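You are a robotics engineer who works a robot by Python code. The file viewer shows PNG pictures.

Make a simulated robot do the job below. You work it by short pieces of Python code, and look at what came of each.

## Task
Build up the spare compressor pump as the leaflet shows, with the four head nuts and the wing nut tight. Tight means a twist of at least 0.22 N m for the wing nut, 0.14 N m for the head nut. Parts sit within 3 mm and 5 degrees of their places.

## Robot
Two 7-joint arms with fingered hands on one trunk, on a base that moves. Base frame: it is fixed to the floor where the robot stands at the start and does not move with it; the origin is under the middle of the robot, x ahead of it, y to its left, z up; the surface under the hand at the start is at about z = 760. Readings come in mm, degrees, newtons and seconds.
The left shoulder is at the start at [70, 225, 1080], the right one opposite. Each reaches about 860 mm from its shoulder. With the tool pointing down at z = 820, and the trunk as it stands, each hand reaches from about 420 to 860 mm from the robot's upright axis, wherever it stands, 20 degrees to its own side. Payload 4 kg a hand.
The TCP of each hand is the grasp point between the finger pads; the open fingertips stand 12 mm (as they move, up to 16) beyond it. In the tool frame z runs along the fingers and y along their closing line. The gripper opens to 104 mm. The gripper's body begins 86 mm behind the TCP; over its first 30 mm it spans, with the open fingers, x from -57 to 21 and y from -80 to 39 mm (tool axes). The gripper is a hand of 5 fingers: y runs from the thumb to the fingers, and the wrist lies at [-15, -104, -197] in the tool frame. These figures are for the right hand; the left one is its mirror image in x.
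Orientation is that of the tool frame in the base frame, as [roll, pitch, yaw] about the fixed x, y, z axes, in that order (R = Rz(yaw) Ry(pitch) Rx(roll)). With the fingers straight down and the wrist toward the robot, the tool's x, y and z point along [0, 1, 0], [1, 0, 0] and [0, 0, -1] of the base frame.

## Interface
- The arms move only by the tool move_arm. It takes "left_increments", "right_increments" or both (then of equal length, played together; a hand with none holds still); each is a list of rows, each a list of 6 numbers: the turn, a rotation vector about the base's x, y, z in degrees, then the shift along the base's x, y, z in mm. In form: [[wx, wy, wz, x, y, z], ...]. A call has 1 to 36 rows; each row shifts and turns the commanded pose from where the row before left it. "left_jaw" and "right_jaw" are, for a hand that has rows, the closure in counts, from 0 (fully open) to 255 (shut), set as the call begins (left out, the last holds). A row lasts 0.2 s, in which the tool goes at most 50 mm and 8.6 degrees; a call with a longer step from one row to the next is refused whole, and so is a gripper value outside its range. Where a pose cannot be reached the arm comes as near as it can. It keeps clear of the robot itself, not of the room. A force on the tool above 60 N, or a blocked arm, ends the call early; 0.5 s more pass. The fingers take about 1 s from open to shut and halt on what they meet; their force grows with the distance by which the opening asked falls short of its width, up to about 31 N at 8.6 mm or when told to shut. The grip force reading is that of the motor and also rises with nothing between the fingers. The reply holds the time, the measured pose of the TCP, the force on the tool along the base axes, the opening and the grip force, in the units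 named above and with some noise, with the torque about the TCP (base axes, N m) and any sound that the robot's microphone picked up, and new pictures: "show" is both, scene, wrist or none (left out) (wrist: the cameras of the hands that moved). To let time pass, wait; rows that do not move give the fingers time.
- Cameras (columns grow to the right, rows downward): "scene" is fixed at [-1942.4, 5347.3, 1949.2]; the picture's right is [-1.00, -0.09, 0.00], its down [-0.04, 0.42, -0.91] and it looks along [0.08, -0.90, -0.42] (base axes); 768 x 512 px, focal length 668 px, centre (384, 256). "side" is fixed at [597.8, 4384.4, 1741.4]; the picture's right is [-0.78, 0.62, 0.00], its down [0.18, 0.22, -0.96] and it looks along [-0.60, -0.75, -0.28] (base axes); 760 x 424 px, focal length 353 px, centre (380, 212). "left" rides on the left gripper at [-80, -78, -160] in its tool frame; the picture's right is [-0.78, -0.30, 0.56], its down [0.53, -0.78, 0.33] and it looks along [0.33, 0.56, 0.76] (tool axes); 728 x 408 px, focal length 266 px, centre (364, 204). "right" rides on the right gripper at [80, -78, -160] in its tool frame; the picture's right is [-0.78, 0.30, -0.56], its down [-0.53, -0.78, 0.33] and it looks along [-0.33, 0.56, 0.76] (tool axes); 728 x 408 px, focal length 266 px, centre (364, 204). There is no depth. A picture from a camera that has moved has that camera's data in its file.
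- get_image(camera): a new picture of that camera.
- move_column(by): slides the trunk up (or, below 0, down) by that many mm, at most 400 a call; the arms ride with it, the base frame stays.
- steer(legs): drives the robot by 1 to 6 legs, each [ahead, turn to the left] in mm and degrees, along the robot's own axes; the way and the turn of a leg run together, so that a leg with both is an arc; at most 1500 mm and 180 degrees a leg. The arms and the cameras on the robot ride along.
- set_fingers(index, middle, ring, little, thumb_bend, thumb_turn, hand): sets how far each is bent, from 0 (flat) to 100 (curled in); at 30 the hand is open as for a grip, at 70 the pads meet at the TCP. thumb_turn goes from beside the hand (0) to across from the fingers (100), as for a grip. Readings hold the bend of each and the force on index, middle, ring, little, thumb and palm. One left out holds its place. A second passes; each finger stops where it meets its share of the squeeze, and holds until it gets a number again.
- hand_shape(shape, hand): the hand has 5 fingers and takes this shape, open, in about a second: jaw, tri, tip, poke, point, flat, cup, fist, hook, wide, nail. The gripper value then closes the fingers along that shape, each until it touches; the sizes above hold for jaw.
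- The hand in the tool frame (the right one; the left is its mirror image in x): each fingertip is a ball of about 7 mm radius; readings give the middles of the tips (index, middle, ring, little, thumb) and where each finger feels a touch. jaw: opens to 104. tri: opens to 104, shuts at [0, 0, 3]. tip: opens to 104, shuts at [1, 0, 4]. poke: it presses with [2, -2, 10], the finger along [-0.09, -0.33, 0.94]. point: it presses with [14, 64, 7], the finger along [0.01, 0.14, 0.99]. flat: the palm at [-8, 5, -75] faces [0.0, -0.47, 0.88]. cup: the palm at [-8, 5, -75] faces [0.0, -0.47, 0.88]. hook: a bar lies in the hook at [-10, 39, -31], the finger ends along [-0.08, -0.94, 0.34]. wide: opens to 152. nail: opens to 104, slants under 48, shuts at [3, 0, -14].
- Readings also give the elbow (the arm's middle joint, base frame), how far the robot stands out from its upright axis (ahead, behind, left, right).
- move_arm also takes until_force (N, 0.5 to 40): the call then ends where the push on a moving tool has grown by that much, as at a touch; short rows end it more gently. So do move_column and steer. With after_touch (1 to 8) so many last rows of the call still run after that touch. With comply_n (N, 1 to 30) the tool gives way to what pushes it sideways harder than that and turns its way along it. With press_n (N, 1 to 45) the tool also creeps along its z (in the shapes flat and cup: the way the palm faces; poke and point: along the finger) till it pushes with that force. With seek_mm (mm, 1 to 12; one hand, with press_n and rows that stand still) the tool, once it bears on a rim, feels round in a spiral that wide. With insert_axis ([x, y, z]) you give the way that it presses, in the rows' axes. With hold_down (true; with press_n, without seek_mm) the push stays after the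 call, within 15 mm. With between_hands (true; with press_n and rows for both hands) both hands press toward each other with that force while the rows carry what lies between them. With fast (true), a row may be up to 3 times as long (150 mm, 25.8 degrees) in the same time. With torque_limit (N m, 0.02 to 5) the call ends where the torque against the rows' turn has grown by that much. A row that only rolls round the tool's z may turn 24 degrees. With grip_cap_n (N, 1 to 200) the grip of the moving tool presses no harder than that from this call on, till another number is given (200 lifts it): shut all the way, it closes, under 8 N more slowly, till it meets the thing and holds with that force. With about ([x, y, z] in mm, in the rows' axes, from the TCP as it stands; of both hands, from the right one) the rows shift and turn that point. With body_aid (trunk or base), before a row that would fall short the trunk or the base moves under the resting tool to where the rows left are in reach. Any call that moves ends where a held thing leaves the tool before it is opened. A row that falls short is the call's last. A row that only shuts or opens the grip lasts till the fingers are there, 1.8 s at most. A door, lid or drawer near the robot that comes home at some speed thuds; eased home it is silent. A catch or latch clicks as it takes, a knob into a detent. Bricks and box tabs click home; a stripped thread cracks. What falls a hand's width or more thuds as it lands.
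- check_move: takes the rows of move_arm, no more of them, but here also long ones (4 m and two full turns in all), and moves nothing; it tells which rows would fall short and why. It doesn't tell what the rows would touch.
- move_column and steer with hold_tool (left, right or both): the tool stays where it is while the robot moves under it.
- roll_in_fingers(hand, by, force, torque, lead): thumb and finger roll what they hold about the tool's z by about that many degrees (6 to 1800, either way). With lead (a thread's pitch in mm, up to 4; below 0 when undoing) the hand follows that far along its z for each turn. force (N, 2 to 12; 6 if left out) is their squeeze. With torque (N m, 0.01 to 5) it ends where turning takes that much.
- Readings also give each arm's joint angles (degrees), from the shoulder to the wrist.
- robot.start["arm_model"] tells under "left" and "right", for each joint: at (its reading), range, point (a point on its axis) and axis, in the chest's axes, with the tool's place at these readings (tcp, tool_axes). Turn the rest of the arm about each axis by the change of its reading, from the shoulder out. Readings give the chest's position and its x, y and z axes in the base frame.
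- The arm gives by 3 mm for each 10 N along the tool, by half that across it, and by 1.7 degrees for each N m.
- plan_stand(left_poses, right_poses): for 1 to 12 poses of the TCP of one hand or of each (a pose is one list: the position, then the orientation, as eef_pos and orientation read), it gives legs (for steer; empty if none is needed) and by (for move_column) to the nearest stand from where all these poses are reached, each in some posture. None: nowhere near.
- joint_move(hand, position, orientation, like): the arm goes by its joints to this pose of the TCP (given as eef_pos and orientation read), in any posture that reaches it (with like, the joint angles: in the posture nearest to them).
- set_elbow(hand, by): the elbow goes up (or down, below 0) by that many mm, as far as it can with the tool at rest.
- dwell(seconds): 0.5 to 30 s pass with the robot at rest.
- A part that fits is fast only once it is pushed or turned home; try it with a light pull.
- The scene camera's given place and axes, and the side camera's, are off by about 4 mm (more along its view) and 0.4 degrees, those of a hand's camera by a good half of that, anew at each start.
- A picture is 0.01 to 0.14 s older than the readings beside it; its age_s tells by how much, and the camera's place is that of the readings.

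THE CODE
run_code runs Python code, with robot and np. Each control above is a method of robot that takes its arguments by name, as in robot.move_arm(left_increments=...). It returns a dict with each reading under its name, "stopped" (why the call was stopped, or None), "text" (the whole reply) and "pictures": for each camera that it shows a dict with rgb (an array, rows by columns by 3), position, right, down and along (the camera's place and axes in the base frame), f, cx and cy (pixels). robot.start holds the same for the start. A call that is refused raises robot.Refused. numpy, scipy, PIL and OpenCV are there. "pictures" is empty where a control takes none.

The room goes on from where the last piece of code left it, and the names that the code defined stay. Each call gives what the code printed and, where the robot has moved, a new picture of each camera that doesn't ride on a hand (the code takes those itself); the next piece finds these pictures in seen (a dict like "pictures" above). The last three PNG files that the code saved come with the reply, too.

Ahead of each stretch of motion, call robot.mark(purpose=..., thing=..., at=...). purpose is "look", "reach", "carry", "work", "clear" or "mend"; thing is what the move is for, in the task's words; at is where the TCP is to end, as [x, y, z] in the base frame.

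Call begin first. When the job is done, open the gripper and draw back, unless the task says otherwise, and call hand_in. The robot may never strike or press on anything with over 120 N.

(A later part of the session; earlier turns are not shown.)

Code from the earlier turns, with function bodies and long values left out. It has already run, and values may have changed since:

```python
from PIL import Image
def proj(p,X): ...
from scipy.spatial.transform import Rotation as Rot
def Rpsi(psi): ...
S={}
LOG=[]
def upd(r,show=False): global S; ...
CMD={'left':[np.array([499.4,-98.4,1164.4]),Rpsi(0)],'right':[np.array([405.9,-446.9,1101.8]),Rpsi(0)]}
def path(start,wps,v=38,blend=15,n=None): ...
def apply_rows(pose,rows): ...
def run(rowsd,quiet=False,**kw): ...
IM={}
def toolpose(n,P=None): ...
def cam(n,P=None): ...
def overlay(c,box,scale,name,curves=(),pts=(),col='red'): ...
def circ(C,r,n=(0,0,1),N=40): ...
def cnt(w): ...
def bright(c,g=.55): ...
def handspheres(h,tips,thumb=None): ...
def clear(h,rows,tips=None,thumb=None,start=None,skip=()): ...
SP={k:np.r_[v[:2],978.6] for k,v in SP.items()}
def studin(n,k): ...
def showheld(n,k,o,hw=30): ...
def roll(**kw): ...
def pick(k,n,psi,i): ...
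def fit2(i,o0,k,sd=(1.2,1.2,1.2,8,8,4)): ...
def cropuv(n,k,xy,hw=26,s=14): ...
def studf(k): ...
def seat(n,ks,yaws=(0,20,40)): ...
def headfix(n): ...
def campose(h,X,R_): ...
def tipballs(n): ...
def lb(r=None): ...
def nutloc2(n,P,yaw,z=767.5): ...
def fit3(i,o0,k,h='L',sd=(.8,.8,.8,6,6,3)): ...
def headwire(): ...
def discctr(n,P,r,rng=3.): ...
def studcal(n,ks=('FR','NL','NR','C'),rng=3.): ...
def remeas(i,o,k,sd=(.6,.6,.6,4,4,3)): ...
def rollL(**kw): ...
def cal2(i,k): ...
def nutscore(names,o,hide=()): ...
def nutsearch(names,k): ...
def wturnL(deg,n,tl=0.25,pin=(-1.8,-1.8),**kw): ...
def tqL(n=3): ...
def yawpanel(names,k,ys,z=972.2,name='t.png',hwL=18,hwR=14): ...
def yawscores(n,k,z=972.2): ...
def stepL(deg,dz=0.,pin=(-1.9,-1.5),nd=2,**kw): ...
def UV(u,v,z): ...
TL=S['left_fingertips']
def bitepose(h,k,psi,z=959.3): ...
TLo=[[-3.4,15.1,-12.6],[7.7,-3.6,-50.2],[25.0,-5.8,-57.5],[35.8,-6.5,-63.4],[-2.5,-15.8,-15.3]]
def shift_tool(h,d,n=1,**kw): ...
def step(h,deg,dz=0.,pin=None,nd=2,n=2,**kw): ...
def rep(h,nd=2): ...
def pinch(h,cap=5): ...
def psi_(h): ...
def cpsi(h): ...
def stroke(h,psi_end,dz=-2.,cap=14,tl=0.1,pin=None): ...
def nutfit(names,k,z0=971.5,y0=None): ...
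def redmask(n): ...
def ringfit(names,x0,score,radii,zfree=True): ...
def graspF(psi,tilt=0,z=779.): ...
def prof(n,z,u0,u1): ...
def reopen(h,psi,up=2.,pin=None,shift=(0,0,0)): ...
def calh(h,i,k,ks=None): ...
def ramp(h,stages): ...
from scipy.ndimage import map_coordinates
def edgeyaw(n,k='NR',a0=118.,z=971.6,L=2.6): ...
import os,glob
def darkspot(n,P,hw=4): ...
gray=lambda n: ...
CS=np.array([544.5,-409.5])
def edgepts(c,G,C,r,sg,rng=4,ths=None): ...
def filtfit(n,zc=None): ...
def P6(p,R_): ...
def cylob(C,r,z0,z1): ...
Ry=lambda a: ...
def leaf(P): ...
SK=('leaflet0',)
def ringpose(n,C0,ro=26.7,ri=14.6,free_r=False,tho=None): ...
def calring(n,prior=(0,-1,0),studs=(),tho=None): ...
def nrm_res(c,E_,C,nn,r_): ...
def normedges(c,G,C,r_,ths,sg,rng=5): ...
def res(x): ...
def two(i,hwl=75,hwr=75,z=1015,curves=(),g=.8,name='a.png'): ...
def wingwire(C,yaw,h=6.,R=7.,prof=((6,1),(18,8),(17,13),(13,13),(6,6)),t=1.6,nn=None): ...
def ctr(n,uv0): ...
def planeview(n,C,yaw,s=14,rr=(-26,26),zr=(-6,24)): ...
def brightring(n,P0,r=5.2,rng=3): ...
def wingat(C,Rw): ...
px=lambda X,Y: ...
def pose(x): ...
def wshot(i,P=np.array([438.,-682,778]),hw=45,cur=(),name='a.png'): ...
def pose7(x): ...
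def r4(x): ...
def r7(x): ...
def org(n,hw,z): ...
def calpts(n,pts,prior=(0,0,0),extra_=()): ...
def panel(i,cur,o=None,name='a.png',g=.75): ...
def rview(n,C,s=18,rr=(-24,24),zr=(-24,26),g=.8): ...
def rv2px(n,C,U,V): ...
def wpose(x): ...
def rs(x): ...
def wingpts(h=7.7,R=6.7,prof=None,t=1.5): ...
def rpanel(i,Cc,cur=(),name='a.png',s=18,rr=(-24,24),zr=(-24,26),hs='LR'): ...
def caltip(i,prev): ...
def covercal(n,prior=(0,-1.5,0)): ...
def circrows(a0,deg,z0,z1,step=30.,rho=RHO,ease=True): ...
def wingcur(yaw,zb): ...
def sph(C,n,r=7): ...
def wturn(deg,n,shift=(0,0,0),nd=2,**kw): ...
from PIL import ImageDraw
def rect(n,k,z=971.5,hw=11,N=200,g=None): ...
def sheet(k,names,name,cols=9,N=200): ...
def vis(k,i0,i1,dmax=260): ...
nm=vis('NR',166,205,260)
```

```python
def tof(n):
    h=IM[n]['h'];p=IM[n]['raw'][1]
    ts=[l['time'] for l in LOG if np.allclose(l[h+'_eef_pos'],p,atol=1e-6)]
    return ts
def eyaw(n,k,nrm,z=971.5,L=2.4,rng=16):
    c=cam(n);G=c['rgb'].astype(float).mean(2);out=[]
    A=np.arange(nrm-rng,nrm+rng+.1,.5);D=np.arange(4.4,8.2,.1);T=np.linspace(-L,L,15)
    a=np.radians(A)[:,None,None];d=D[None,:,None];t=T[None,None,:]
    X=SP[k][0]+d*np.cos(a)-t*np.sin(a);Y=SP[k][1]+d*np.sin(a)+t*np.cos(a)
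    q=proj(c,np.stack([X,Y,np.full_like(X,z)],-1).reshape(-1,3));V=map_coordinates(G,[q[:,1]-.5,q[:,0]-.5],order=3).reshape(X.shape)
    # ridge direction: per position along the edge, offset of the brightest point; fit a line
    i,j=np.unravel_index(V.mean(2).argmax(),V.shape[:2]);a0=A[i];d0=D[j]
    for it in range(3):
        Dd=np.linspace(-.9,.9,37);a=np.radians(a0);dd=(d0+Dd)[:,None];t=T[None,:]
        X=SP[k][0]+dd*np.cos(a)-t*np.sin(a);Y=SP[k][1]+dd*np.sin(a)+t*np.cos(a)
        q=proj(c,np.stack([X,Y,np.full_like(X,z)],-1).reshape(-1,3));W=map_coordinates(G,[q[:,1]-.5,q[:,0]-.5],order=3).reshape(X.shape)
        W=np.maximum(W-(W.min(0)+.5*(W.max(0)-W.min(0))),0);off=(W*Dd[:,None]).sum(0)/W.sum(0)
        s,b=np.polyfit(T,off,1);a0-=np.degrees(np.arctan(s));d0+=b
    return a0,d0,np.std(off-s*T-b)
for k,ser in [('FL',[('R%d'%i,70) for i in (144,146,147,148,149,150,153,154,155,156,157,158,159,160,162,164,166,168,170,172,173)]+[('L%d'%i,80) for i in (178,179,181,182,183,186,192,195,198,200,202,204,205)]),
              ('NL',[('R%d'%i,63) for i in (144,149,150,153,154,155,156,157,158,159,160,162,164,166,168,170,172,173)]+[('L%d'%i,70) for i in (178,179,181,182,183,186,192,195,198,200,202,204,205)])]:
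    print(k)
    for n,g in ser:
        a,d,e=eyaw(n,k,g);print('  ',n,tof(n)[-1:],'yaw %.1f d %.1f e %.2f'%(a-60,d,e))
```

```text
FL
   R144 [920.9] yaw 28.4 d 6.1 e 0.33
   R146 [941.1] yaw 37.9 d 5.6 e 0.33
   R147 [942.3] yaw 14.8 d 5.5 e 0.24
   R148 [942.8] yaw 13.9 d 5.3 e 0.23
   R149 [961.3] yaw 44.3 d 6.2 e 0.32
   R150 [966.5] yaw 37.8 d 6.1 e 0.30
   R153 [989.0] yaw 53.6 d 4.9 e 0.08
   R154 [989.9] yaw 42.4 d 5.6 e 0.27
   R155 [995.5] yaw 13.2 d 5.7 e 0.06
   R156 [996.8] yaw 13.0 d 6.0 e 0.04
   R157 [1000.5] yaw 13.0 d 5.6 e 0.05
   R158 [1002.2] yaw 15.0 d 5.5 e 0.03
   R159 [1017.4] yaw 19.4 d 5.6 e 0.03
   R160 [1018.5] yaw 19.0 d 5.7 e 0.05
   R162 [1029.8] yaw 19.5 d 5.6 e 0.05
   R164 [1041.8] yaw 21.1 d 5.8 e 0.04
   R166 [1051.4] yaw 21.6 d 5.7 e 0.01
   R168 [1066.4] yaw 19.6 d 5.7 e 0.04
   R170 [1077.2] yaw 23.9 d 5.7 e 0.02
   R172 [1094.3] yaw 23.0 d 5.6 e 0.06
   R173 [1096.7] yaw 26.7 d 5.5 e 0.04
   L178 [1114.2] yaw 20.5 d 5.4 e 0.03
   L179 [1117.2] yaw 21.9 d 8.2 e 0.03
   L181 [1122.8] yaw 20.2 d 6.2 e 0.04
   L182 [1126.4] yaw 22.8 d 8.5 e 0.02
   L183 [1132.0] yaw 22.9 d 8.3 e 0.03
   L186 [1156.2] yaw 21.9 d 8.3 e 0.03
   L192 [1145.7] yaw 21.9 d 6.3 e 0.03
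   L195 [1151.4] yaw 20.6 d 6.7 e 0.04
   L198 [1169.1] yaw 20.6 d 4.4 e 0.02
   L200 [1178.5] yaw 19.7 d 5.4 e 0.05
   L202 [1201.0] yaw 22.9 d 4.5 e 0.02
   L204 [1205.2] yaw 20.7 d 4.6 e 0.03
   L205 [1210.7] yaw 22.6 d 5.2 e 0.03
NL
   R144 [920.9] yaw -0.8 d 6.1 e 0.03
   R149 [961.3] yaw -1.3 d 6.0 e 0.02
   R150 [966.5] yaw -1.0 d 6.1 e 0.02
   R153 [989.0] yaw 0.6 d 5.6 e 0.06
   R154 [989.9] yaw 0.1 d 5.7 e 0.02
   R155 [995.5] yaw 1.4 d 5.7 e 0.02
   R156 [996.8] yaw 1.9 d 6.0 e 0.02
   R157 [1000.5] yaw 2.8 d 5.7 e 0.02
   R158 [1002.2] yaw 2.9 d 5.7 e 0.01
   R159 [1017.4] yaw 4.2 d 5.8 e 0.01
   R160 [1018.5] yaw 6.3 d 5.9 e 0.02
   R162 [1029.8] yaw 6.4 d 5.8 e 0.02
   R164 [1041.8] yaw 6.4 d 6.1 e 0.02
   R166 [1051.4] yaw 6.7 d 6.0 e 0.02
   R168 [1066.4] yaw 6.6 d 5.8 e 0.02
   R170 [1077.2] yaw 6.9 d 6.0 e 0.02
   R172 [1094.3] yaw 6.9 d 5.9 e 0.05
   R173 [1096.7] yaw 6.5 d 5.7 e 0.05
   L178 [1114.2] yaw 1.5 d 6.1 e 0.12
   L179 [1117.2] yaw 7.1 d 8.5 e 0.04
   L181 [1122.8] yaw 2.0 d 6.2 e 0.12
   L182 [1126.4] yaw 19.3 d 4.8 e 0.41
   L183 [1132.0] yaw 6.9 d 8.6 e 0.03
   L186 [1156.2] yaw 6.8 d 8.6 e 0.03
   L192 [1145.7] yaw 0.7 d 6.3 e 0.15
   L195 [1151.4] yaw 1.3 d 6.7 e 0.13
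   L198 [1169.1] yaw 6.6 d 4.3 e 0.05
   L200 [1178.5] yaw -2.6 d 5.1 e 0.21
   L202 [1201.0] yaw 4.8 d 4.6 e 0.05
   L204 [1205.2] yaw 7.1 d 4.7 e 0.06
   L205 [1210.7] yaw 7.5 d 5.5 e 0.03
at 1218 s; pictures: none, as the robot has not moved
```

```python
last=None
for i,l in enumerate(LOG):
    if 880<l['time']<1100:
        h='right';p=np.array(l[h+'_eef_pos']);k=min(SP,key=lambda k:np.linalg.norm(SP[k][:2]-p[:2]))
        t=l.get(h+'_touch');g=np.linalg.norm((np.array(t[0])-t[4])[:2]) if t and t[0] and t[4] else 0
        s=(k,round(l[h+'_orientation'][2]-90),round(p[2]),round(l[h+'_grip_width']))
        if s!=last or l.get('stopped'): print(i,l['time'],k,'d %.0f'%np.linalg.norm(SP[k][:2]-p[:2]),'z',p[2],'psi',s[1],'Tz',l[h+'_torque'][2],'F',np.round(l.get(h+'_mean force') or l[h+'_contact_force']).astype(int),'w',l[h+'_grip_width'],'ff',l[h+'_finger forces'][0],l[h+'_finger forces'][4],'gap %.1f'%g,(l.get('stopped') or '')[:40],l.get('heard') or '')
        last=s
print({n:tof(n)[-1:] for n in ['R142','R143','R144','R145','R146','R149','R150','R151','R152','R153']})
```

```text
Tz 0.02 F [0 0 3] w 6.4 ff 15.4 16.2 gap 12.8  
419 946.8 FR d 3 z 959.5 psi 14 Tz 0.06 F [-2 -2  4] w 5.6 ff 24.4 25.6 gap 13.1  
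421 947.9 FR d 4 z 959.6 psi 10 Tz 0.01 F [ 0 -1  5] w 5.5 ff 25.4 25.4 gap 12.7  
424 949.6 FR d 4 z 959.6 psi 6 Tz 0.11 F [1 2 3] w 5.5 ff 24.9 25.5 gap 12.7  
426 950.6 FR d 4 z 958.6 psi 6 Tz 0.13 F [0 0 4] w 5.5 ff 24.1 26.0 gap 13.2  
427 951.2 FR d 4 z 958.6 psi 4 Tz 0.16 F [ 0 -1  4] w 5.5 ff 24.5 26.6 gap 12.4  
431 953.3 FR d 4 z 958.7 psi 2 Tz 0.09 F [-1  0  4] w 5.1 ff 26.5 28.0 gap 13.5  
435 955.6 FR d 3 z 959.5 psi 0 Tz 0.14 F [ 0 -2  5] w 4.9 ff 27.6 28.5 gap 14.1  
439 957.7 FR d 3 z 959.5 psi -2 Tz 0.18 F [-1 -2  6] w 4.9 ff 27.3 29.0 gap 13.0  
443 959.8 FR d 3 z 959.4 psi -4 Tz 0.13 F [-2 -1  7] w 4.9 ff 27.0 30.2 gap 13.1  
447 961.9 FR d 3 z 959.4 psi -6 Tz 0.17 F [-3 -2  6] w 4.9 ff 27.5 30.3 gap 13.8  
450 963.4 FR d 3 z 959.5 psi -6 Tz 0.16 F [-2 -2  7] w 4.9 ff 27.7 30.8 gap 13.7  
452 964.5 FR d 3 z 959.5 psi -8 Tz 0.14 F [-3 -2  5] w 4.9 ff 27.0 31.2 gap 14.0  
457 969.1 FR d 3 z 958.9 psi 58 Tz -0.03 F [0 0 0] w 15.2 ff 0.0 0.0 gap 0.0  
458 969.8 FR d 3 z 958.5 psi 58 Tz 0.02 F [-1 -1  0] w 13.2 ff 3.5 4.6 gap 13.5  
459 971.0 FR d 3 z 959.5 psi 58 Tz 0.0 F [ 0 -1  1] w 10.0 ff 3.7 3.9 gap 14.1  
460 971.9 FR d 3 z 959.4 psi 57 Tz -0.05 F [ 3 -5  5] w 9.4 ff 12.8 15.0 gap 13.4  
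461 972.8 FR d 2 z 959.5 psi 56 Tz 0.04 F [ 1 -2  6] w 8.6 ff 21.7 24.1 gap 13.7  
463 974.0 FR d 2 z 959.6 psi 53 Tz 0.1 F [ 0 -2  5] w 8.4 ff 27.1 29.7 gap 14.4  
466 975.7 FR d 2 z 959.6 psi 51 Tz 0.16 F [0 0 6] w 8.3 ff 28.3 29.8 gap 15.4  
469 977.3 FR d 2 z 959.6 psi 47 Tz 0.15 F [ 3 -4  7] w 8.4 ff 27.8 30.9 gap 15.4  
473 979.4 FR d 2 z 959.7 psi 45 Tz 0.19 F [ 0 -2  6] w 8.9 ff 27.8 30.9 gap 14.8  
474 979.9 FR d 3 z 959.7 psi 44 Tz 0.2 F [ 0 -2  7] w 8.9 ff 27.5 31.2 gap 14.0  
477 981.6 FR d 2 z 959.8 psi 41 Tz 0.19 F [ 0 -3  7] w 9.3 ff 27.9 31.4 gap 13.6  
481 983.7 FR d 2 z 959.8 psi 38 Tz 0.21 F [ 0 -1  6] w 9.3 ff 28.8 31.7 gap 14.2  
485 989.0 NR d 3 z 973.7 psi -37 Tz 0.0 F [-1  1  0] w 15.7 ff 0.0 0.1 gap 0.0  
486 989.9 NR d 2 z 959.3 psi -38 Tz -0.01 F [ 0 -1  0] w 15.7 ff 0.0 0.1 gap 0.0  
487 990.6 NR d 3 z 958.5 psi -38 Tz 0.02 F [-2  0  0] w 13.5 ff 2.1 3.0 gap 12.9  
488 992.1 NR d 3 z 959.0 psi -38 Tz 0.02 F [0 0 0] w 10.6 ff 2.9 3.4 gap 12.8  
489 993.3 NR d 5 z 961.9 psi -40 Tz -0.16 F [-3 -1  6] w 7.1 ff 23.3 12.6 gap 7.9  
490 994.8 NR d 1 z 961.8 psi -39 Tz -0.01 F [-1 -1  3] w 13.6 ff 0.1 3.5 gap 0.0  
492 996.8 NR d 3 z 959.7 psi -36 Tz 0.01 F [0 0 0] w 17.4 ff 0.1 0.0 gap 0.0  
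493 997.3 NR d 4 z 956.8 psi -36 Tz 0.0 F [ 0  0 -1] w 17.4 ff 0.1 0.1 gap 0.0  
494 999.4 NR d 4 z 957.2 psi -36 Tz 0.03 F [ 0 -1  0] w 8.1 ff 4.3 3.1 gap 15.5  
495 1000.5 NR d 2 z 962.0 psi -38 Tz 0.01 F [1 0 8] w 6.8 ff 6.8 4.6 gap 8.0  
496 1002.2 NR d 3 z 958.8 psi -56 Tz 0.0 F [0 0 0] w 17.3 ff 0.0 0.2 gap 0.0  
497 1006.4 NR d 3 z 960.7 psi -56 Tz 0.01 F [1 0 0] w 17.3 ff 0.1 0.0 gap 0.0  
498 1017.4 NR d 3 z 960.7 psi -56 Tz 0.02 F [ 0 -1  1] w 17.2 ff 0.0 0.0 gap 0.0 it turns too hard, or the strokes slip,  
499 1018.5 NR d 4 z 959.8 psi -31 Tz 0.01 F [ 0 -1  0] w 16.7 ff 0.1 0.1 gap 0.0  
500 1019.0 NR d 2 z 957.4 psi -31 Tz -0.01 F [0 1 0] w 16.7 ff 0.0 0.2 gap 0.0  
501 1020.5 NR d 3 z 957.7 psi -31 Tz 0.01 F [0 0 1] w 7.9 ff 3.4 3.6 gap 14.3  
503 1021.9 NR d 2 z 957.3 psi -31 Tz 0.0 F [ 2 -1  4] w 7.5 ff 3.0 1.3 gap 14.9  
504 1023.0 NR d 6 z 961.9 psi -31 Tz -0.02 F [-2 -4  9] w 6.2 ff 18.1 0.1 gap 0.0  
505 1024.4 NR d 2 z 960.1 psi -31 Tz -0.01 F [-1  0 -1] w 17.9 ff 0.0 0.0 gap 0.0  
506 1025.6 NR d 3 z 958.9 psi -28 Tz -0.01 F [1 0 0] w 14.1 ff 0.1 0.0 gap 0.0  
507 1027.5 NR d 3 z 959.9 psi -28 Tz 0.01 F [0 0 1] w 8.1 ff 6.8 6.4 gap 12.3  
509 1028.8 NR d 2 z 961.6 psi -28 Tz -0.01 F [0 0 5] w 7.0 ff 15.0 2.0 gap 13.1  
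510 1029.3 NR d 2 z 961.7 psi -28 Tz -0.05 F [0 1 4] w 6.1 ff 19.8 4.8 gap 12.8  
512 1031.3 NR d 3 z 959.2 psi -28 Tz 0.0 F [0 1 1] w 15.8 ff 0.0 0.1 gap 0.0  
513 1032.7 NR d 2 z 960.4 psi -28 Tz -0.01 F [-1  0  1] w 9.5 ff 8.1 8.1 gap 13.0  
514 1033.5 NR d 2 z 960.5 psi -28 Tz 0.0 F [ 0 -1  2] w 8.5 ff 13.8 13.7 gap 12.8  
515 1034.6 NR d 3 z 960.9 psi -28 Tz 0.05 F [-1 -1  4] w 8.1 ff 23.9 25.4 gap 13.1  
516 1035.4 NR d 2 z 960.9 psi -32 Tz 0.11 F [0 0 5] w 8.0 ff 27.2 28.6 gap 12.8  
518 1036.5 NR d 2 z 960.3 psi -36 Tz 0.16 F [ 1 -1  6] w 8.1 ff 28.8 29.0 gap 13.4  
522 1038.9 NR d 4 z 961.2 psi -40 Tz 0.03 F [-1  0  8] w 7.6 ff 26.8 27.9 gap 8.1  
523 1039.4 NR d 4 z 961.1 psi -40 Tz 0.02 F [-1  0 10] w 4.7 ff 23.4 24.8 gap 7.8  
526 1041.8 NR d 3 z 959.1 psi -33 Tz -0.03 F [0 0 0] w 15.5 ff 0.0 0.1 gap 0.0  
527 1042.6 NR d 3 z 958.1 psi -36 Tz 0.01 F [0 0 0] w 15.5 ff 0.1 0.0 gap 0.0  
528 1044.1 NR d 2 z 961.7 psi -36 Tz 0.01 F [0 0 3] w 7.3 ff 6.8 0.1 gap 0.0  
529 1045.5 NR d 3 z 959.4 psi -35 Tz 0.01 F [0 0 0] w 16.3 ff 0.0 0.1 gap 0.0  
530 1047.0 NR d 3 z 961.6 psi -35 Tz 0.01 F [-1  0  1] w 9.5 ff 9.9 11.7 gap 14.5  
531 1047.8 NR d 3 z 961.4 psi -35 Tz 0.02 F [ 0 -1  5] w 9.5 ff 16.6 17.7 gap 13.8  
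532 1048.6 NR d 3 z 961.6 psi -35 Tz 0.05 F [-3 -1  7] w 9.1 ff 25.6 13.0 gap 13.6  
533 1049.4 NR d 3 z 962.2 psi -38 Tz 0.01 F [-4  1  9] w 4.3 ff 22.4 24.7 gap 7.0  
535 1051.4 NR d 2 z 961.0 psi -36 Tz 0.0 F [-1  0  0] w 16.2 ff 0.1 0.0 gap 0.0  
536 1052.4 NR d 2 z 960.8 psi -36 Tz -0.01 F [0 0 0] w 11.6 ff 0.0 0.0 gap 0.0  
537 1053.1 NR d 3 z 959.9 psi -36 Tz 0.01 F [0 0 0] w 12.0 ff 0.1 0.3 gap 0.0  
538 1054.0 NR d 3 z 958.1 psi -36 Tz 0.0 F [0 0 0] w 12.0 ff 0.0 0.2 gap 0.0  
539 1054.7 NR d 3 z 958.8 psi -36 Tz 0.01 F [0 0 1] w 12.0 ff 0.1 0.0 gap 0.0  
540 1055.6 NR d 2 z 955.9 psi -36 Tz -0.01 F [0 0 0] w 12.1 ff 0.1 0.0 gap 0.0  
541 1056.6 NR d 3 z 955.4 psi -36 Tz 0.01 F [-1  0  1] w 12.1 ff 0.1 0.0 gap 0.0  
542 1063.8 NR d 3 z 960.3 psi -36 Tz 0.0 F [0 0 1] w 12.0 ff 0.1 0.1 gap 0.0  
543 1064.9 NR d 2 z 960.1 psi -36 Tz -0.03 F [-1  0  1] w 10.1 ff 3.0 4.5 gap 13.5  
550 1070.6 NR d 4 z 960.1 psi -31 Tz -0.04 F [0 0 0] w 15.5 ff 0.1 0.1 gap 0.0  
551 1071.5 NR d 2 z 959.5 psi -31 Tz -0.06 F [ 0 -1  2] w 10.1 ff 4.5 4.0 gap 12.9  
552 1072.0 NR d 2 z 959.8 psi -31 Tz 0.04 F [ 0 -1  3] w 9.3 ff 7.9 7.7 gap 13.1  
554 1073.6 NR d 3 z 959.9 psi -31 Tz 0.02 F [-1  0  5] w 8.5 ff 20.4 20.6 gap 12.7  
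555 1074.1 NR d 3 z 960.0 psi -31 Tz -0.02 F [ 0 -2  5] w 8.7 ff 22.8 23.0 gap 13.4  
556 1075.2 NR d 1 z 962.2 psi -36 Tz 0.0 F [2 0 8] w 5.3 ff 23.7 24.5 gap 8.3  
557 1075.7 NR d 1 z 962.4 psi -36 Tz -0.01 F [ 2 -1  8] w 4.1 ff 25.1 23.8 gap 7.5  
558 1077.2 NR d 4 z 959.2 psi -32 Tz -0.01 F [-1  1  0] w 16.0 ff 0.1 0.0 gap 0.0  
559 1077.9 NR d 2 z 959.3 psi -32 Tz -0.05 F [-2 -1  1] w 11.2 ff 2.0 3.4 gap 13.3  
560 1078.4 NR d 3 z 959.8 psi -32 Tz 0.01 F [-1 -1  2] w 9.5 ff 5.6 6.7 gap 13.4  
561 1079.5 NR d 2 z 958.4 psi -32 Tz 0.04 F [0 0 6] w 9.4 ff 15.4 16.1 gap 13.8  
562 1080.4 NR d 3 z 959.5 psi -32 Tz -0.03 F [-2 -2  7] w 9.6 ff 20.7 22.2 gap 12.6  
563 1081.2 NR d 2 z 958.0 psi -35 Tz 0.03 F [ 0 -1  8] w 9.6 ff 28.4 29.5 gap 12.0  
565 1082.6 NR d 0 z 961.2 psi -38 Tz 0.0 F [-1  0 11] w 6.5 ff 23.2 25.2 gap 7.8  
568 1085.0 NR d 2 z 958.8 psi -32 Tz 0.0 F [0 0 0] w 15.6 ff 0.1 0.1 gap 0.0  
569 1086.2 NR d 2 z 959.1 psi -32 Tz 0.0 F [0 0 2] w 8.7 ff 7.9 8.6 gap 12.7  
572 1088.6 NR d 0 z 958.3 psi -32 Tz 0.01 F [-1 -2 16] w 9.3 ff 31.9 31.4 gap 13.6  
574 1090.0 NR d 0 z 957.9 psi -37 Tz 0.09 F [-1  0 19] w 10.1 ff 32.2 33.2 gap 12.3  
576 1091.4 NR d 1 z 957.5 psi -41 Tz 0.19 F [ 0  0 19] w 10.2 ff 33.9 34.4 gap 14.6  
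579 1093.3 NR d 1 z 957.5 psi -45 Tz 0.24 F [-2  0 18] w 10.2 ff 34.0 35.6 gap 15.6  
582 1095.1 NR d 1 z 960.5 psi -41 Tz 0.02 F [-2  0 14] w 8.2 ff 15.6 16.8 gap 7.8  
583 1096.7 NR d 5 z 990.5 psi -41 Tz -0.02 F [0 0 0] w 16.9 ff 0.1 0.0 gap 0.0  
{'R142': [902.9], 'R143': [903.8], 'R144': [920.9], 'R145': [923.0], 'R146': [941.1], 'R149': [961.3], 'R150': [966.5], 'R151': [969.1], 'R152': [985.2], 'R153': [989.0]}
at 1218 s; pictures: none, as the robot has not moved
```

```python
def handover(nc,nh,h,tips,name,box=None,sc=3):
    c=cam(nc);p,Rt=toolpose(nh);Sx=handspheres(h,tips);cur=[]
    for s in Sx[:-9]:
        P=p+Rt@s[:3];d=P-c['position'];d/=np.linalg.norm(d)
        if (P-c['position'])@c['along']>20 and s[2]>-95: cur.append((circ(P,s[3],d),'red'))
    overlay(bright(c,.8),box or (0,0,728,408),sc,name,cur)
handover('R130','L130','left',TL,'a.png',(0,0,420,300),4)
handover('R126','L126','left',TLo,'b.png',(0,0,420,300),4)
handover('L126','L126','left',TLo,'c.png',(100,100,500,408),4)
```

```text
at 1218 s; pictures: a.png, b.png, c.png
```

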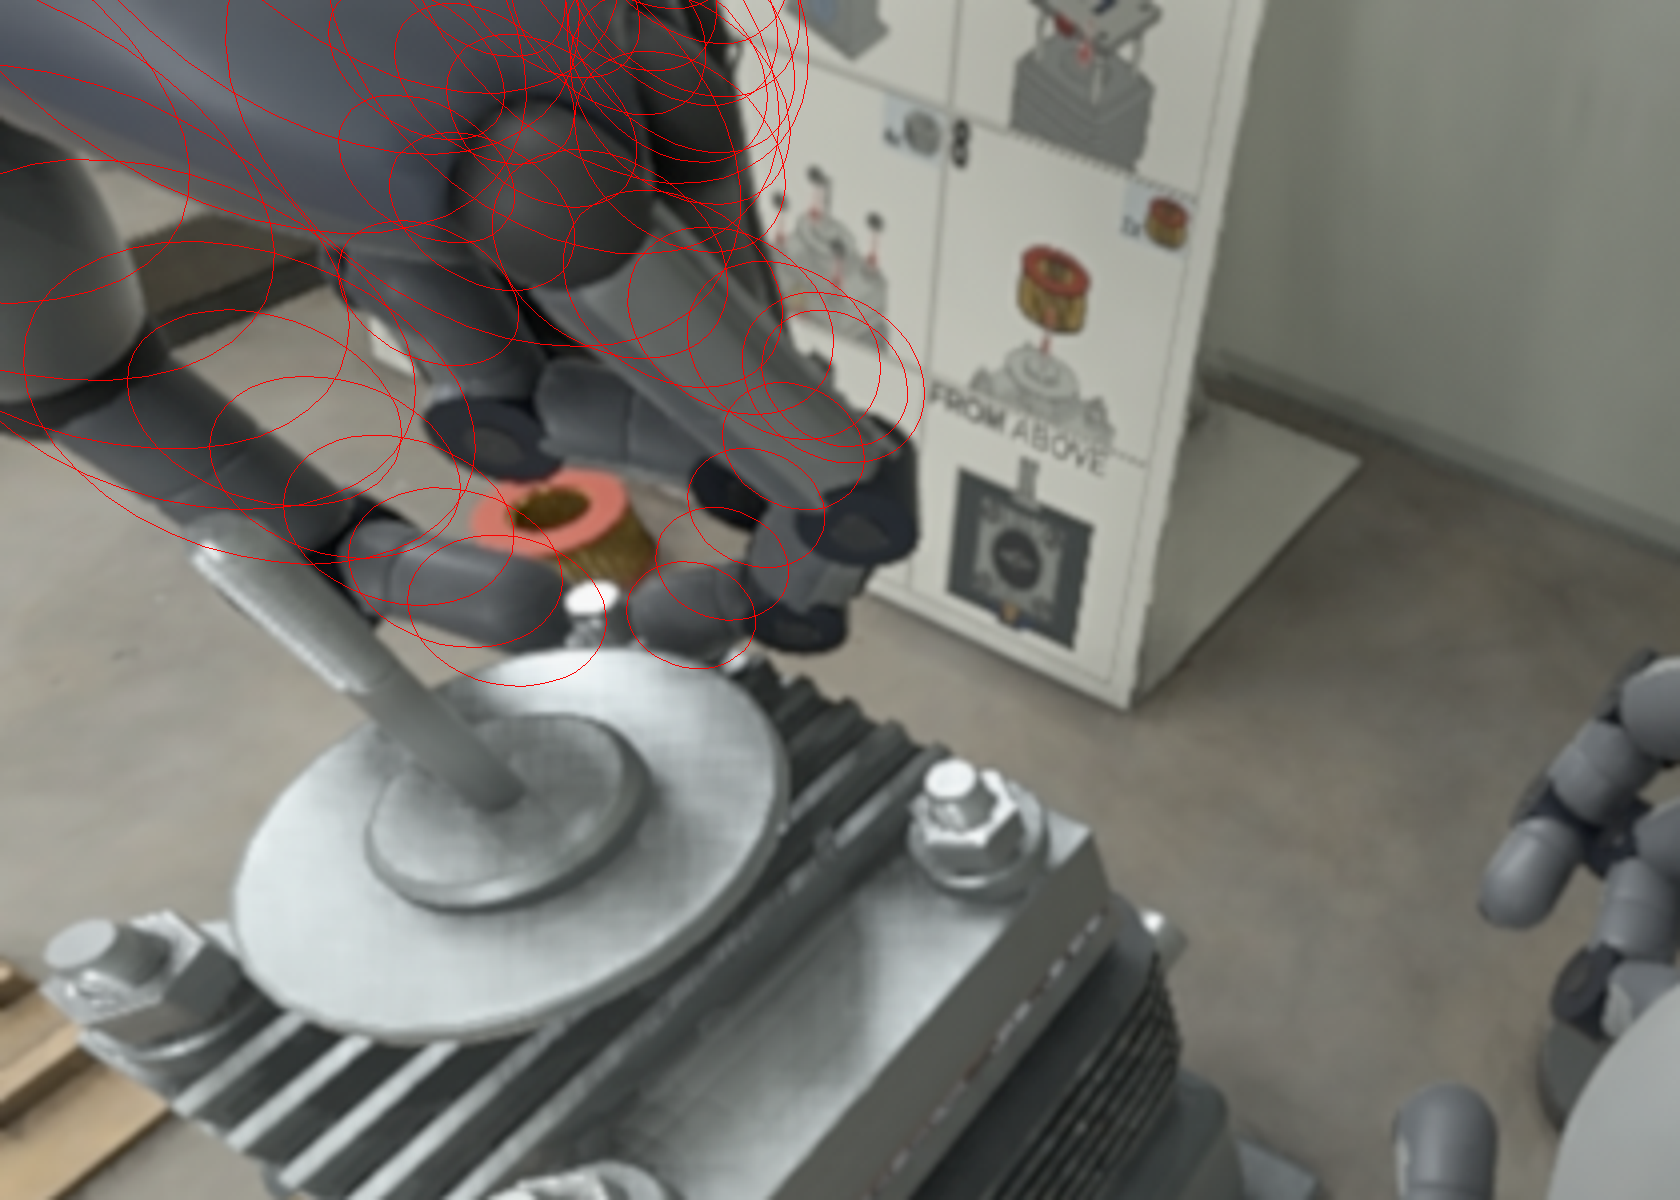

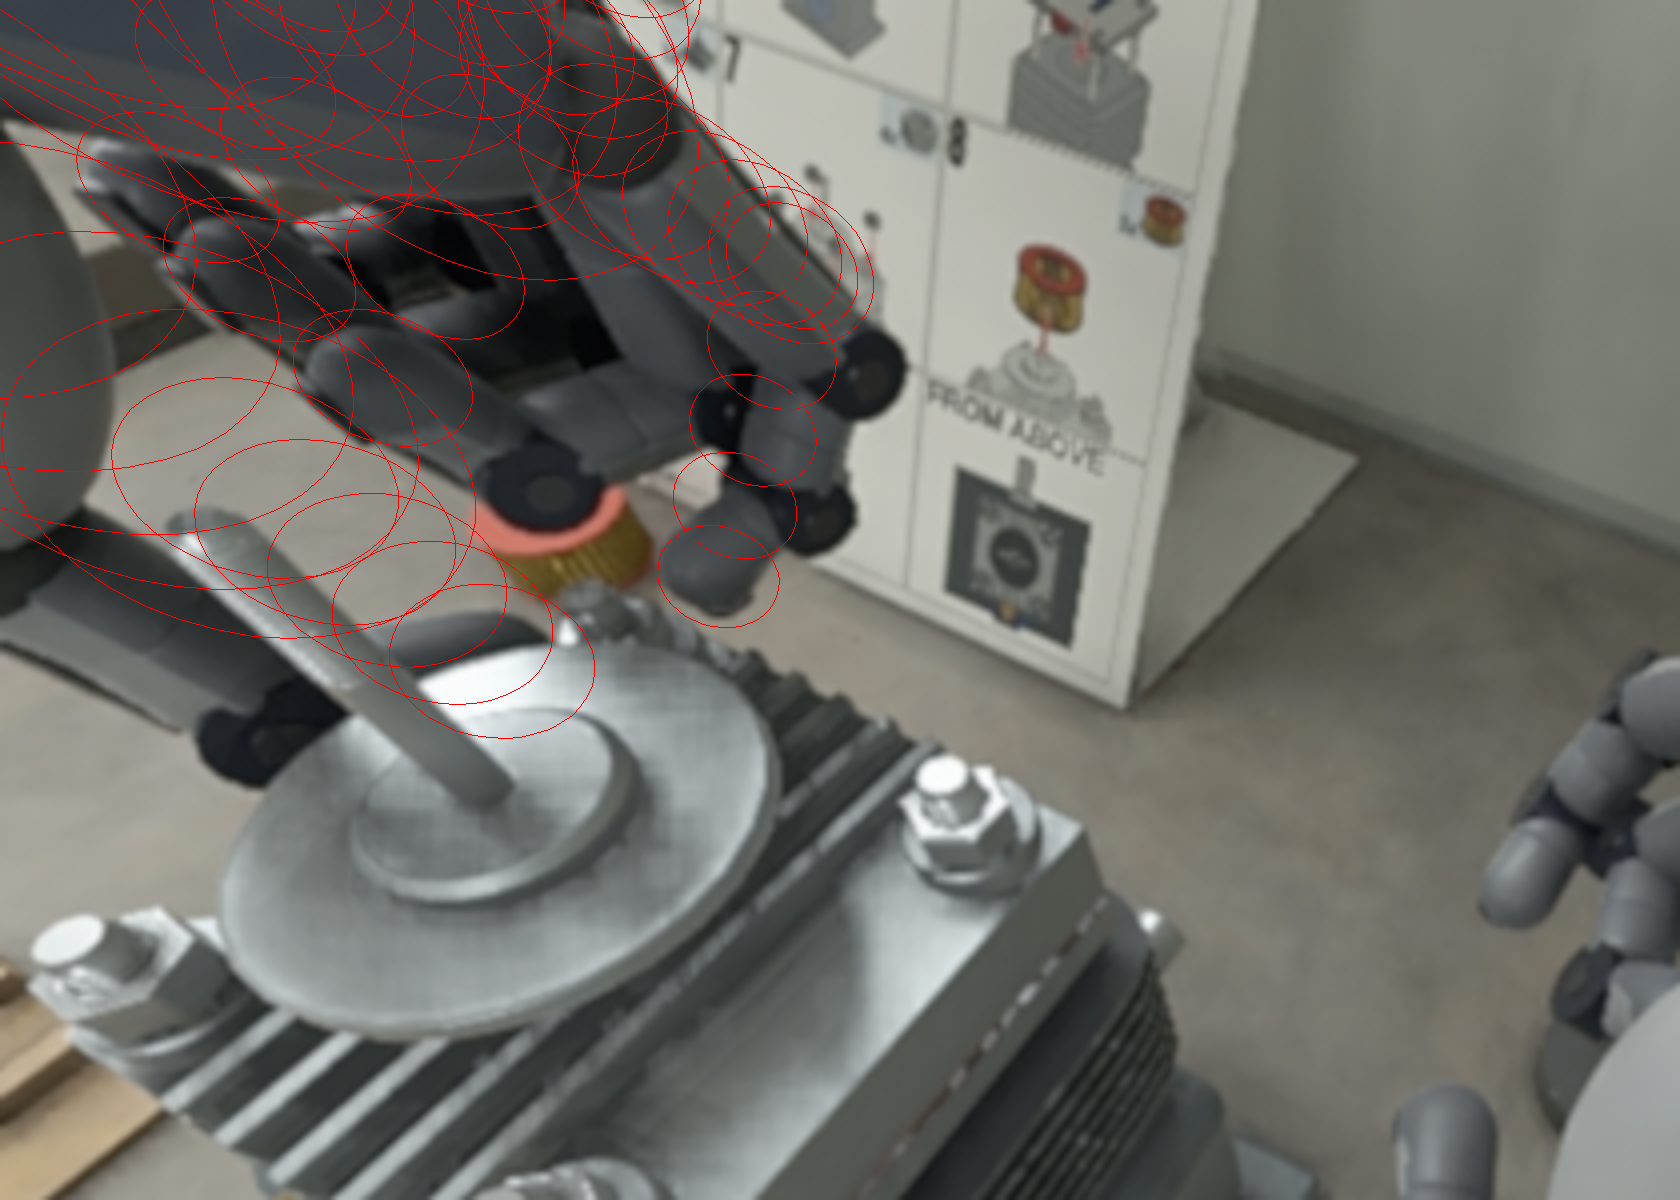

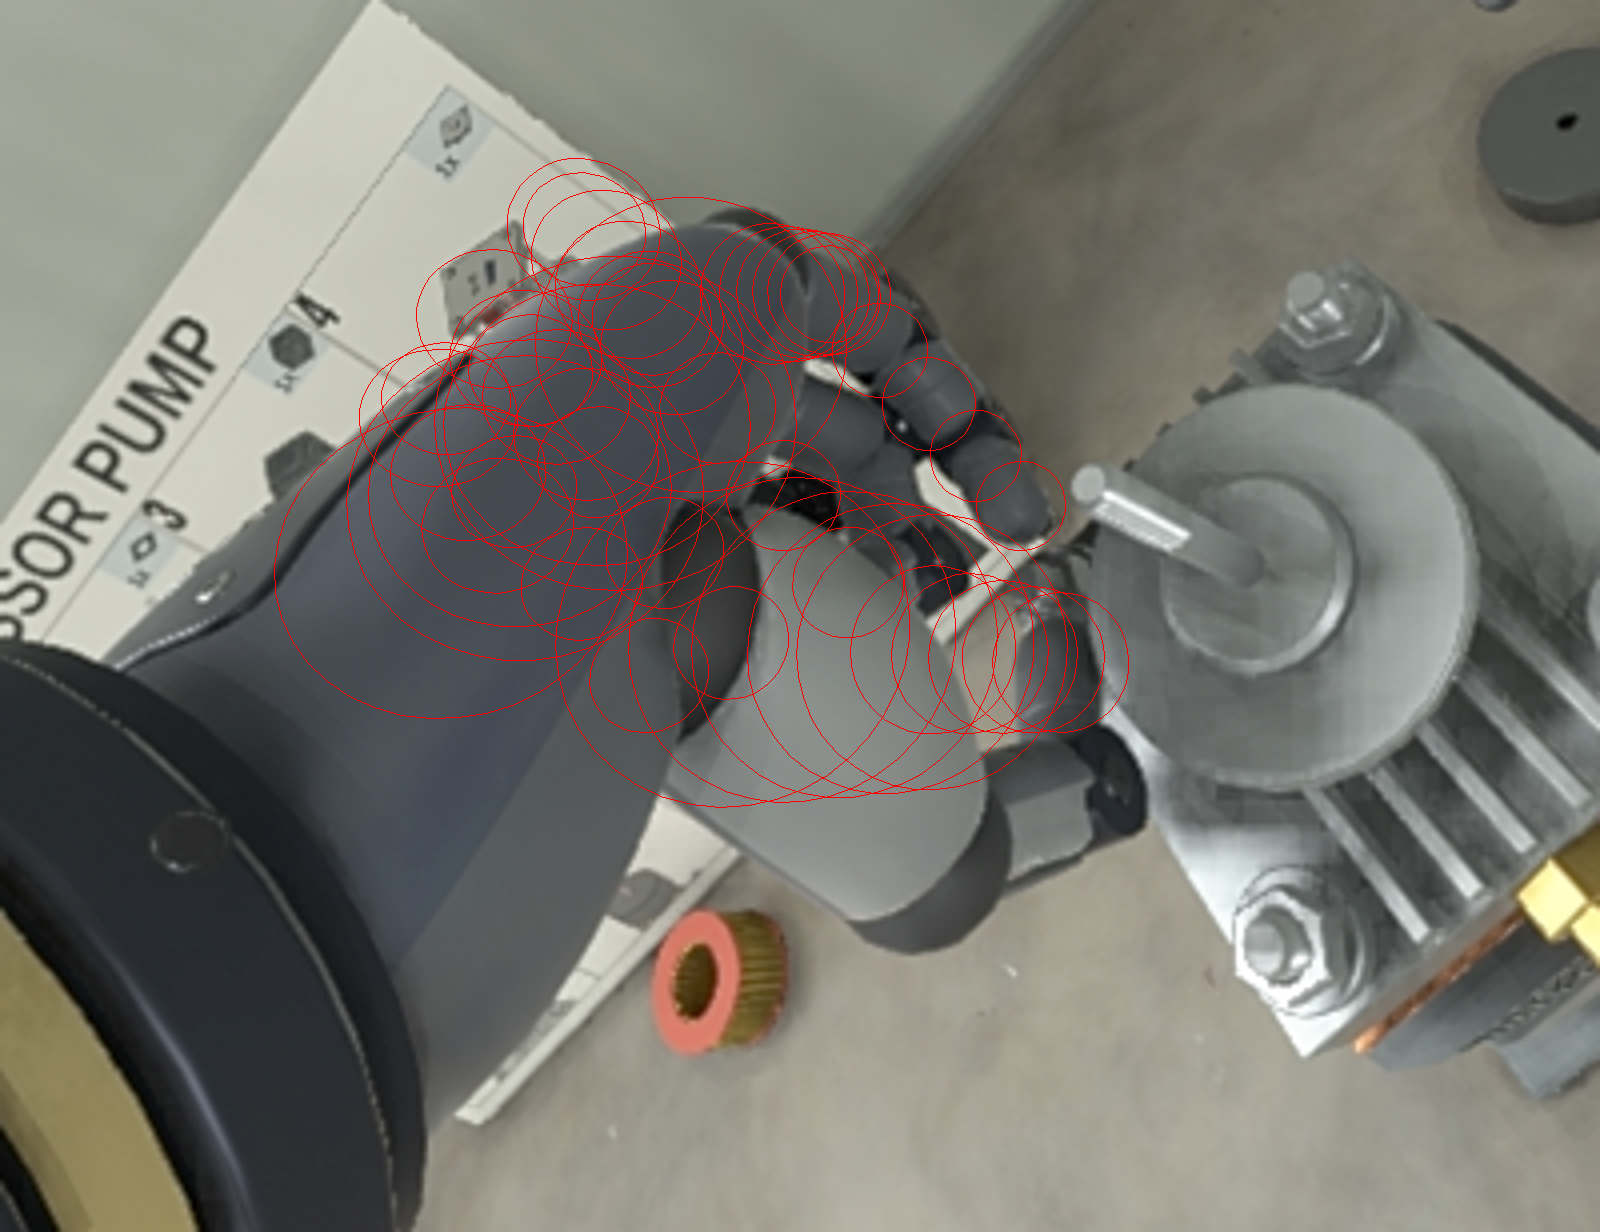

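```python
def ray(n,uv):
    c=cam(n);d=c['along']+c['right']*(uv[0]-c['cx'])/c['f']+c['down']*(uv[1]-c['cy'])/c['f'];return c['position'],d/np.linalg.norm(d)
def tritool(obs):
    A=np.zeros((3,3));b=np.zeros(3);L=[]
    for n,nh,uv in obs:
        o,d=ray(n,uv);p,Rt=toolpose(nh);o=(o-p)@Rt;d=d@Rt;M=np.eye(3)-np.outer(d,d);A+=M;b+=M@o;L.append((o,M))
    x=np.linalg.solve(A,b);return np.round(x,1),[round(float(np.linalg.norm(M@(x-o))),1) for o,M in L],[round(float(np.linalg.norm(x-o))) for o,M in L]
print('thumb IP disc',tritool([('L126','L126',(378.8,297.5)),('R126','L126',(70,184.5))]))
print('thumb MCP',tritool([('L126','L126',(328,314)),('R130','L130',(5,85)),('R126','L126',(-12,125))]))
print('index MCP',tritool([('L126','L126',(286,168)),('R126','L126',(153,28)),('R130','L130',(137.5,49))]))
print('index PIP disc',tritool([('L126','L126',(328.8,181)),('R126','L126',(217.5,93.8))]))
print('index DIP disc',tritool([('R130','L130',(200,157.5)),('R126','L126',(205,129.5))]))
print('thumb base',tritool([('L126','L126',(272,253)),('R130','L130',(-30,15))]))
```

```text
thumb IP disc (array([ -7.6, -39.5, -22.2]), [0.6, 0.6], [161, 202])
thumb MCP (array([  3.6, -43.9, -54.7]), [1.2, 0.9, 1.8], [140, 216, 195])
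index MCP (array([-10.4,  29.1, -79.2]), [0.8, 1.3, 0.8], [153, 175, 154])
index PIP disc (array([ -5.2,  48.2, -33.6]), [1.3, 1.3], [195, 205])
index DIP disc (array([-13.8,  30.3, -21.8]), [0.5, 0.5], [182, 200])
thumb base (array([ -3.9, -23.3, -88.6]), [1.7, 1.7], [119, 186])
at 1218 s; pictures: none, as the robot has not moved
```

```python
def nailmodel(h='left',op=0):
    L=[]
    def cap(a,b,r0,r1,n=7):
        for t in np.linspace(0,1,n): L.append([*(np.array(a)*(1-t)+np.array(b)*t),r0*(1-t)+r1*t])
    cap((-2.5,-15-op,-15.3),(-1,-39-op,-22),7.5,8.5);cap((-1,-39-op,-22),(1,-44,-55),8.5,12);cap((1,-44,-55),(-4,-23,-89),14,18)
    cap((-3.4,13+op,-13),(-6,30+op,-22),7,8);cap((-6,30+op,-22),(-6,46,-36),8,9);cap((-6,46,-36),(-10,29,-79),9,11.5)
    cap((-8,25,-85),(-4,-45,-125),16,20)
    for t,k in [((8,-3,-52),(10,22,-35)),((25,-5,-60),(27,20,-42)),((36,-6,-66),(42,15,-52))]: cap(t,k,8,9)
    L=np.array(L)
    if h=='right': L[:,0]*=-1
    return L
def leanpose(h,k,psi,lean=0.,z=959.3,pin=None):
    sg=-1 if h=='left' else 1
    R0=Rpsi(psi);R_=R0@Rot.from_euler('y',sg*lean,degrees=True).as_matrix()
    pin=np.array(pin or [sg*2.4,-1.2,-9.]);return [np.r_[SP[k][:2]+[.4,1.3],z+9]-R_@pin,R_]
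def cyl(P,c,r,z0,z1): return np.hypot(np.maximum(np.linalg.norm(P[:,:2]-c,axis=1)-r,0),np.maximum(np.maximum(z0-P[:,2],P[:,2]-z1),0))
def gapto(h,pose):
    M=nailmodel(h);P=M[:,:3]@pose[1].T+pose[0];o={}
    for nm_,(r,z0,z1) in dict(cover=(29.6,997,1017),disc=(28,983,997),wing=(18,1017,1034)).items():
        d=cyl(P,np.array(CS[:2]),r,z0,z1)-M[:,3];j=d.argmin();o[nm_]=(round(float(d[j]),1),np.round(M[j,:3]).astype(int).tolist())
    return o
print(leanpose('left','FL',-60,10)[1]@[0,0,-1])
for k,ps in [('FL',(-38,-50,-60,-70,-80,-90)),('NL',(67,60,50,40,30,7,0,-10,-20))]:
    for psi in ps:
        print(k,psi,[min(v[0] for v in gapto('left',leanpose('left',k,psi,ln)).values()) for ln in (0,5,10,15)],gapto('left',leanpose('left',k,psi,0)))
for k,ps in [('FR',(48,30,-12,-30,-72,-90,108,90)),('NR',(-32,-45,-60,-92,-110))]:
    for psi in ps: print('right',k,psi,[min(v[0] for v in gapto('right',leanpose('right',k,psi,ln)).values()) for ln in (0,5,10,15)])
```

```text
[0.2 0.1 1. ]
FL -38 [6.8, 11.1, 11.8, 12.4] {'cover': (6.8, [-1, -37, -66]), 'disc': (10.5, [-2, -23, -18]), 'wing': (10.6, [-3, -26, -83])}
FL -50 [12.4, 14.2, 14.7, 15.2] {'cover': (12.4, [-2, -34, -72]), 'disc': (13.7, [-2, -15, -15]), 'wing': (15.0, [-4, -23, -89])}
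FL -60 [14.7, 15.9, 16.4, 16.8] {'cover': (14.7, [-9, 35, -65]), 'disc': (15.4, [-4, 19, -16]), 'wing': (15.0, [-7, 13, -92])}
FL -70 [9.3, 12.5, 13.1, 13.8] {'cover': (9.3, [-9, 35, -65]), 'disc': (11.7, [-5, 24, -19]), 'wing': (12.3, [-8, 25, -85])}
FL -80 [3.8, 8.0, 9.0, 9.9] {'cover': (3.8, [-9, 35, -65]), 'disc': (7.1, [-6, 30, -22]), 'wing': (8.0, [-8, 25, -85])}
FL -90 [-2.1, 1.8, 3.9, 5.1] {'cover': (-2.1, [-8, 38, -58]), 'disc': (1.7, [-6, 30, -22]), 'wing': (3.9, [-8, 25, -85])}
NL 67 [-2.4, 1.8, 4.7, 5.7] {'cover': (-2.4, [0, -41, -61]), 'disc': (2.9, [-2, -31, -20]), 'wing': (3.0, [-2, -30, -78])}
NL 60 [1.5, 5.7, 7.8, 8.6] {'cover': (1.5, [-1, -37, -66]), 'disc': (6.2, [-2, -27, -19]), 'wing': (6.1, [-3, -26, -83])}
NL 50 [6.7, 10.6, 11.2, 11.9] {'cover': (6.7, [-1, -37, -66]), 'disc': (10.0, [-2, -23, -18]), 'wing': (10.2, [-3, -26, -83])}
NL 40 [11.3, 13.1, 13.6, 14.2] {'cover': (11.3, [-2, -34, -72]), 'disc': (12.6, [-2, -15, -15]), 'wing': (13.9, [-4, -23, -89])}
NL 30 [14.5, 15.3, 15.8, 16.3] {'cover': (14.6, [-9, 35, -65]), 'disc': (14.8, [-2, -15, -15]), 'wing': (14.5, [-7, 13, -92])}
NL 7 [2.3, 6.3, 7.3, 8.3] {'cover': (2.3, [-9, 35, -65]), 'disc': (5.4, [-6, 30, -22]), 'wing': (6.5, [-8, 25, -85])}
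NL 0 [-2.0, 1.9, 3.8, 5.0] {'cover': (-2.0, [-8, 38, -58]), 'disc': (1.6, [-6, 30, -22]), 'wing': (3.7, [-8, 25, -85])}
NL -10 [-8.7, -4.6, -1.5, -0.4] {'cover': (-8.7, [-8, 38, -58]), 'disc': (-4.0, [-6, 33, -24]), 'wing': (-0.6, [-10, 29, -79])}
NL -20 [-10.2, -10.1, -7.2, -5.8] {'cover': (-10.2, [-8, 38, -58]), 'disc': (-8.8, [-6, 43, -34]), 'wing': (-6.0, [-9, 32, -72])}
right FR 48 [6.5, 10.0, 10.8, 11.6]
right FR 30 [14.2, 14.7, 15.2, 15.7]
right FR -12 [-7.2, -3.1, 0.8, 1.8]
right FR -30 [-14.0, -14.0, -10.8, -8.9]
right FR -72 [-16.0, -16.0, -16.0, -16.1]
right FR -90 [-14.0, -14.6, -16.0, -16.1]
right FR 108 [-11.1, -11.1, -10.7, -10.2]
right FR 90 [-10.2, -10.1, -10.2, -8.8]
right NR -32 [-0.1, 3.7, 5.1, 6.0]
right NR -45 [6.9, 10.0, 10.8, 11.5]
right NR -60 [13.6, 14.1, 14.6, 15.1]
right NR -92 [-0.8, 3.1, 5.6, 6.4]
right NR -110 [-11.3, -8.0, -4.0, -2.6]
at 1218 s; pictures: none, as the robot has not moved
```

```python
b=leanpose('left','FL',-38,0,978.)
wps=[[np.array([612,-325,975.]),Rpsi(-34)],[b[0]+[5,10,6],b[1]],b]
rowsL=path(CMD['left'],wps,v=36,blend=20)
def pathgap(h,rows,start=None):
    pose=start or CMD[h];m=99
    for r_ in rows:
        for f_ in (0,1):
            pose=apply_rows(pose,[np.array(r_)/2]);m=min(m,min(v[0] for v in gapto(h,pose).values()))
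    return m
print(pathgap('left',rowsL));clear('left',rowsL,TLo,skip=SK)
t_=robot.check_move(left_increments=rowsL+[[0,0,0,0,0,-19.]]+[[0,0,-7,0,0,0]]*6)['text'];print(t_[:200]);assert t_.startswith('every row')
robot.mark(purpose='mend',thing='far-left head nut (turned back, to be tightened again)',at=[float(x) for x in b[0]])
upd(robot.hand_shape(shape='nail',hand='left'))
r=run({'left':rowsL},left_jaw=cnt(15.5),grip_cap_n=200)
print(S['left_fingertips'])
s=calh('left',206,'FL')
Image.fromarray(IM['L206']['rgb']).resize((1456,816),Image.LANCZOS).save('a.png')
yawpanel(['L206'],'FL',[12,22,32],z=971.8,name='b.png')
```

```text
7.7
left {'studs': (9, 10, [-2, -16, -15]), 'cyl': (52, 10, [-2, -16, -15]), 'head': (7, 10, [-2, -16, -15]), 'filter': (4, 10, [-4, -20, -50]), 'cstud': (24, 10, [-4, -20, -50]), 'disc': (9, 10, [-2, -16, -15]), 'cover': (0, 10, [-4, -20, -50])}
every row is in reach
left fingertips at the last pose, as now bent (base frame): [[588.0, -429.0, 955.0], [605.0, -426.0, 955.0], [613.0, -374.0, 1014.0], [623.0, -371.0, 1021.0], [581.0, -342.0, 956
left t 1223.7 pos [590.3, -385.5, 979.1] cmd [ 587.6 -383.6  978. ] rpy [179.9, 0.2, 52.3] F [-0.9, 0.2, -0.8] T [0.01, 0.0, 0.0] 
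  w 15.3 gf 0.1 [0.0, 0.1, 0.1, 0.0, 0.0, 0.0] q [98.4, 12.1, -87.4, 85.8, -116.3, 79.9, -111.8] el [572.3, -1.7, 1148.8] chest z 1098.4
  >> left joints allow a turn about the tool's z of: [40.0, -80.0]
[[-2.8, 15.3, -12.9], [9.0, -3.9, -46.9], [25.3, -6.9, -55.7], [35.8, -7.5, -62.3], [-1.6, -15.5, -14.8]]
['FR', 'NL', 'NR'] [-0.5 -1.5  0.1 -0.1  0.2  1.3] L206 stud top in tool [-1.7 -3.8  2.8] cam corr [-1.2 -1.4  1.7 -0.1 -0.  -0. ]
at 1227 s; pictures: scene, side, a.png, b.png
```

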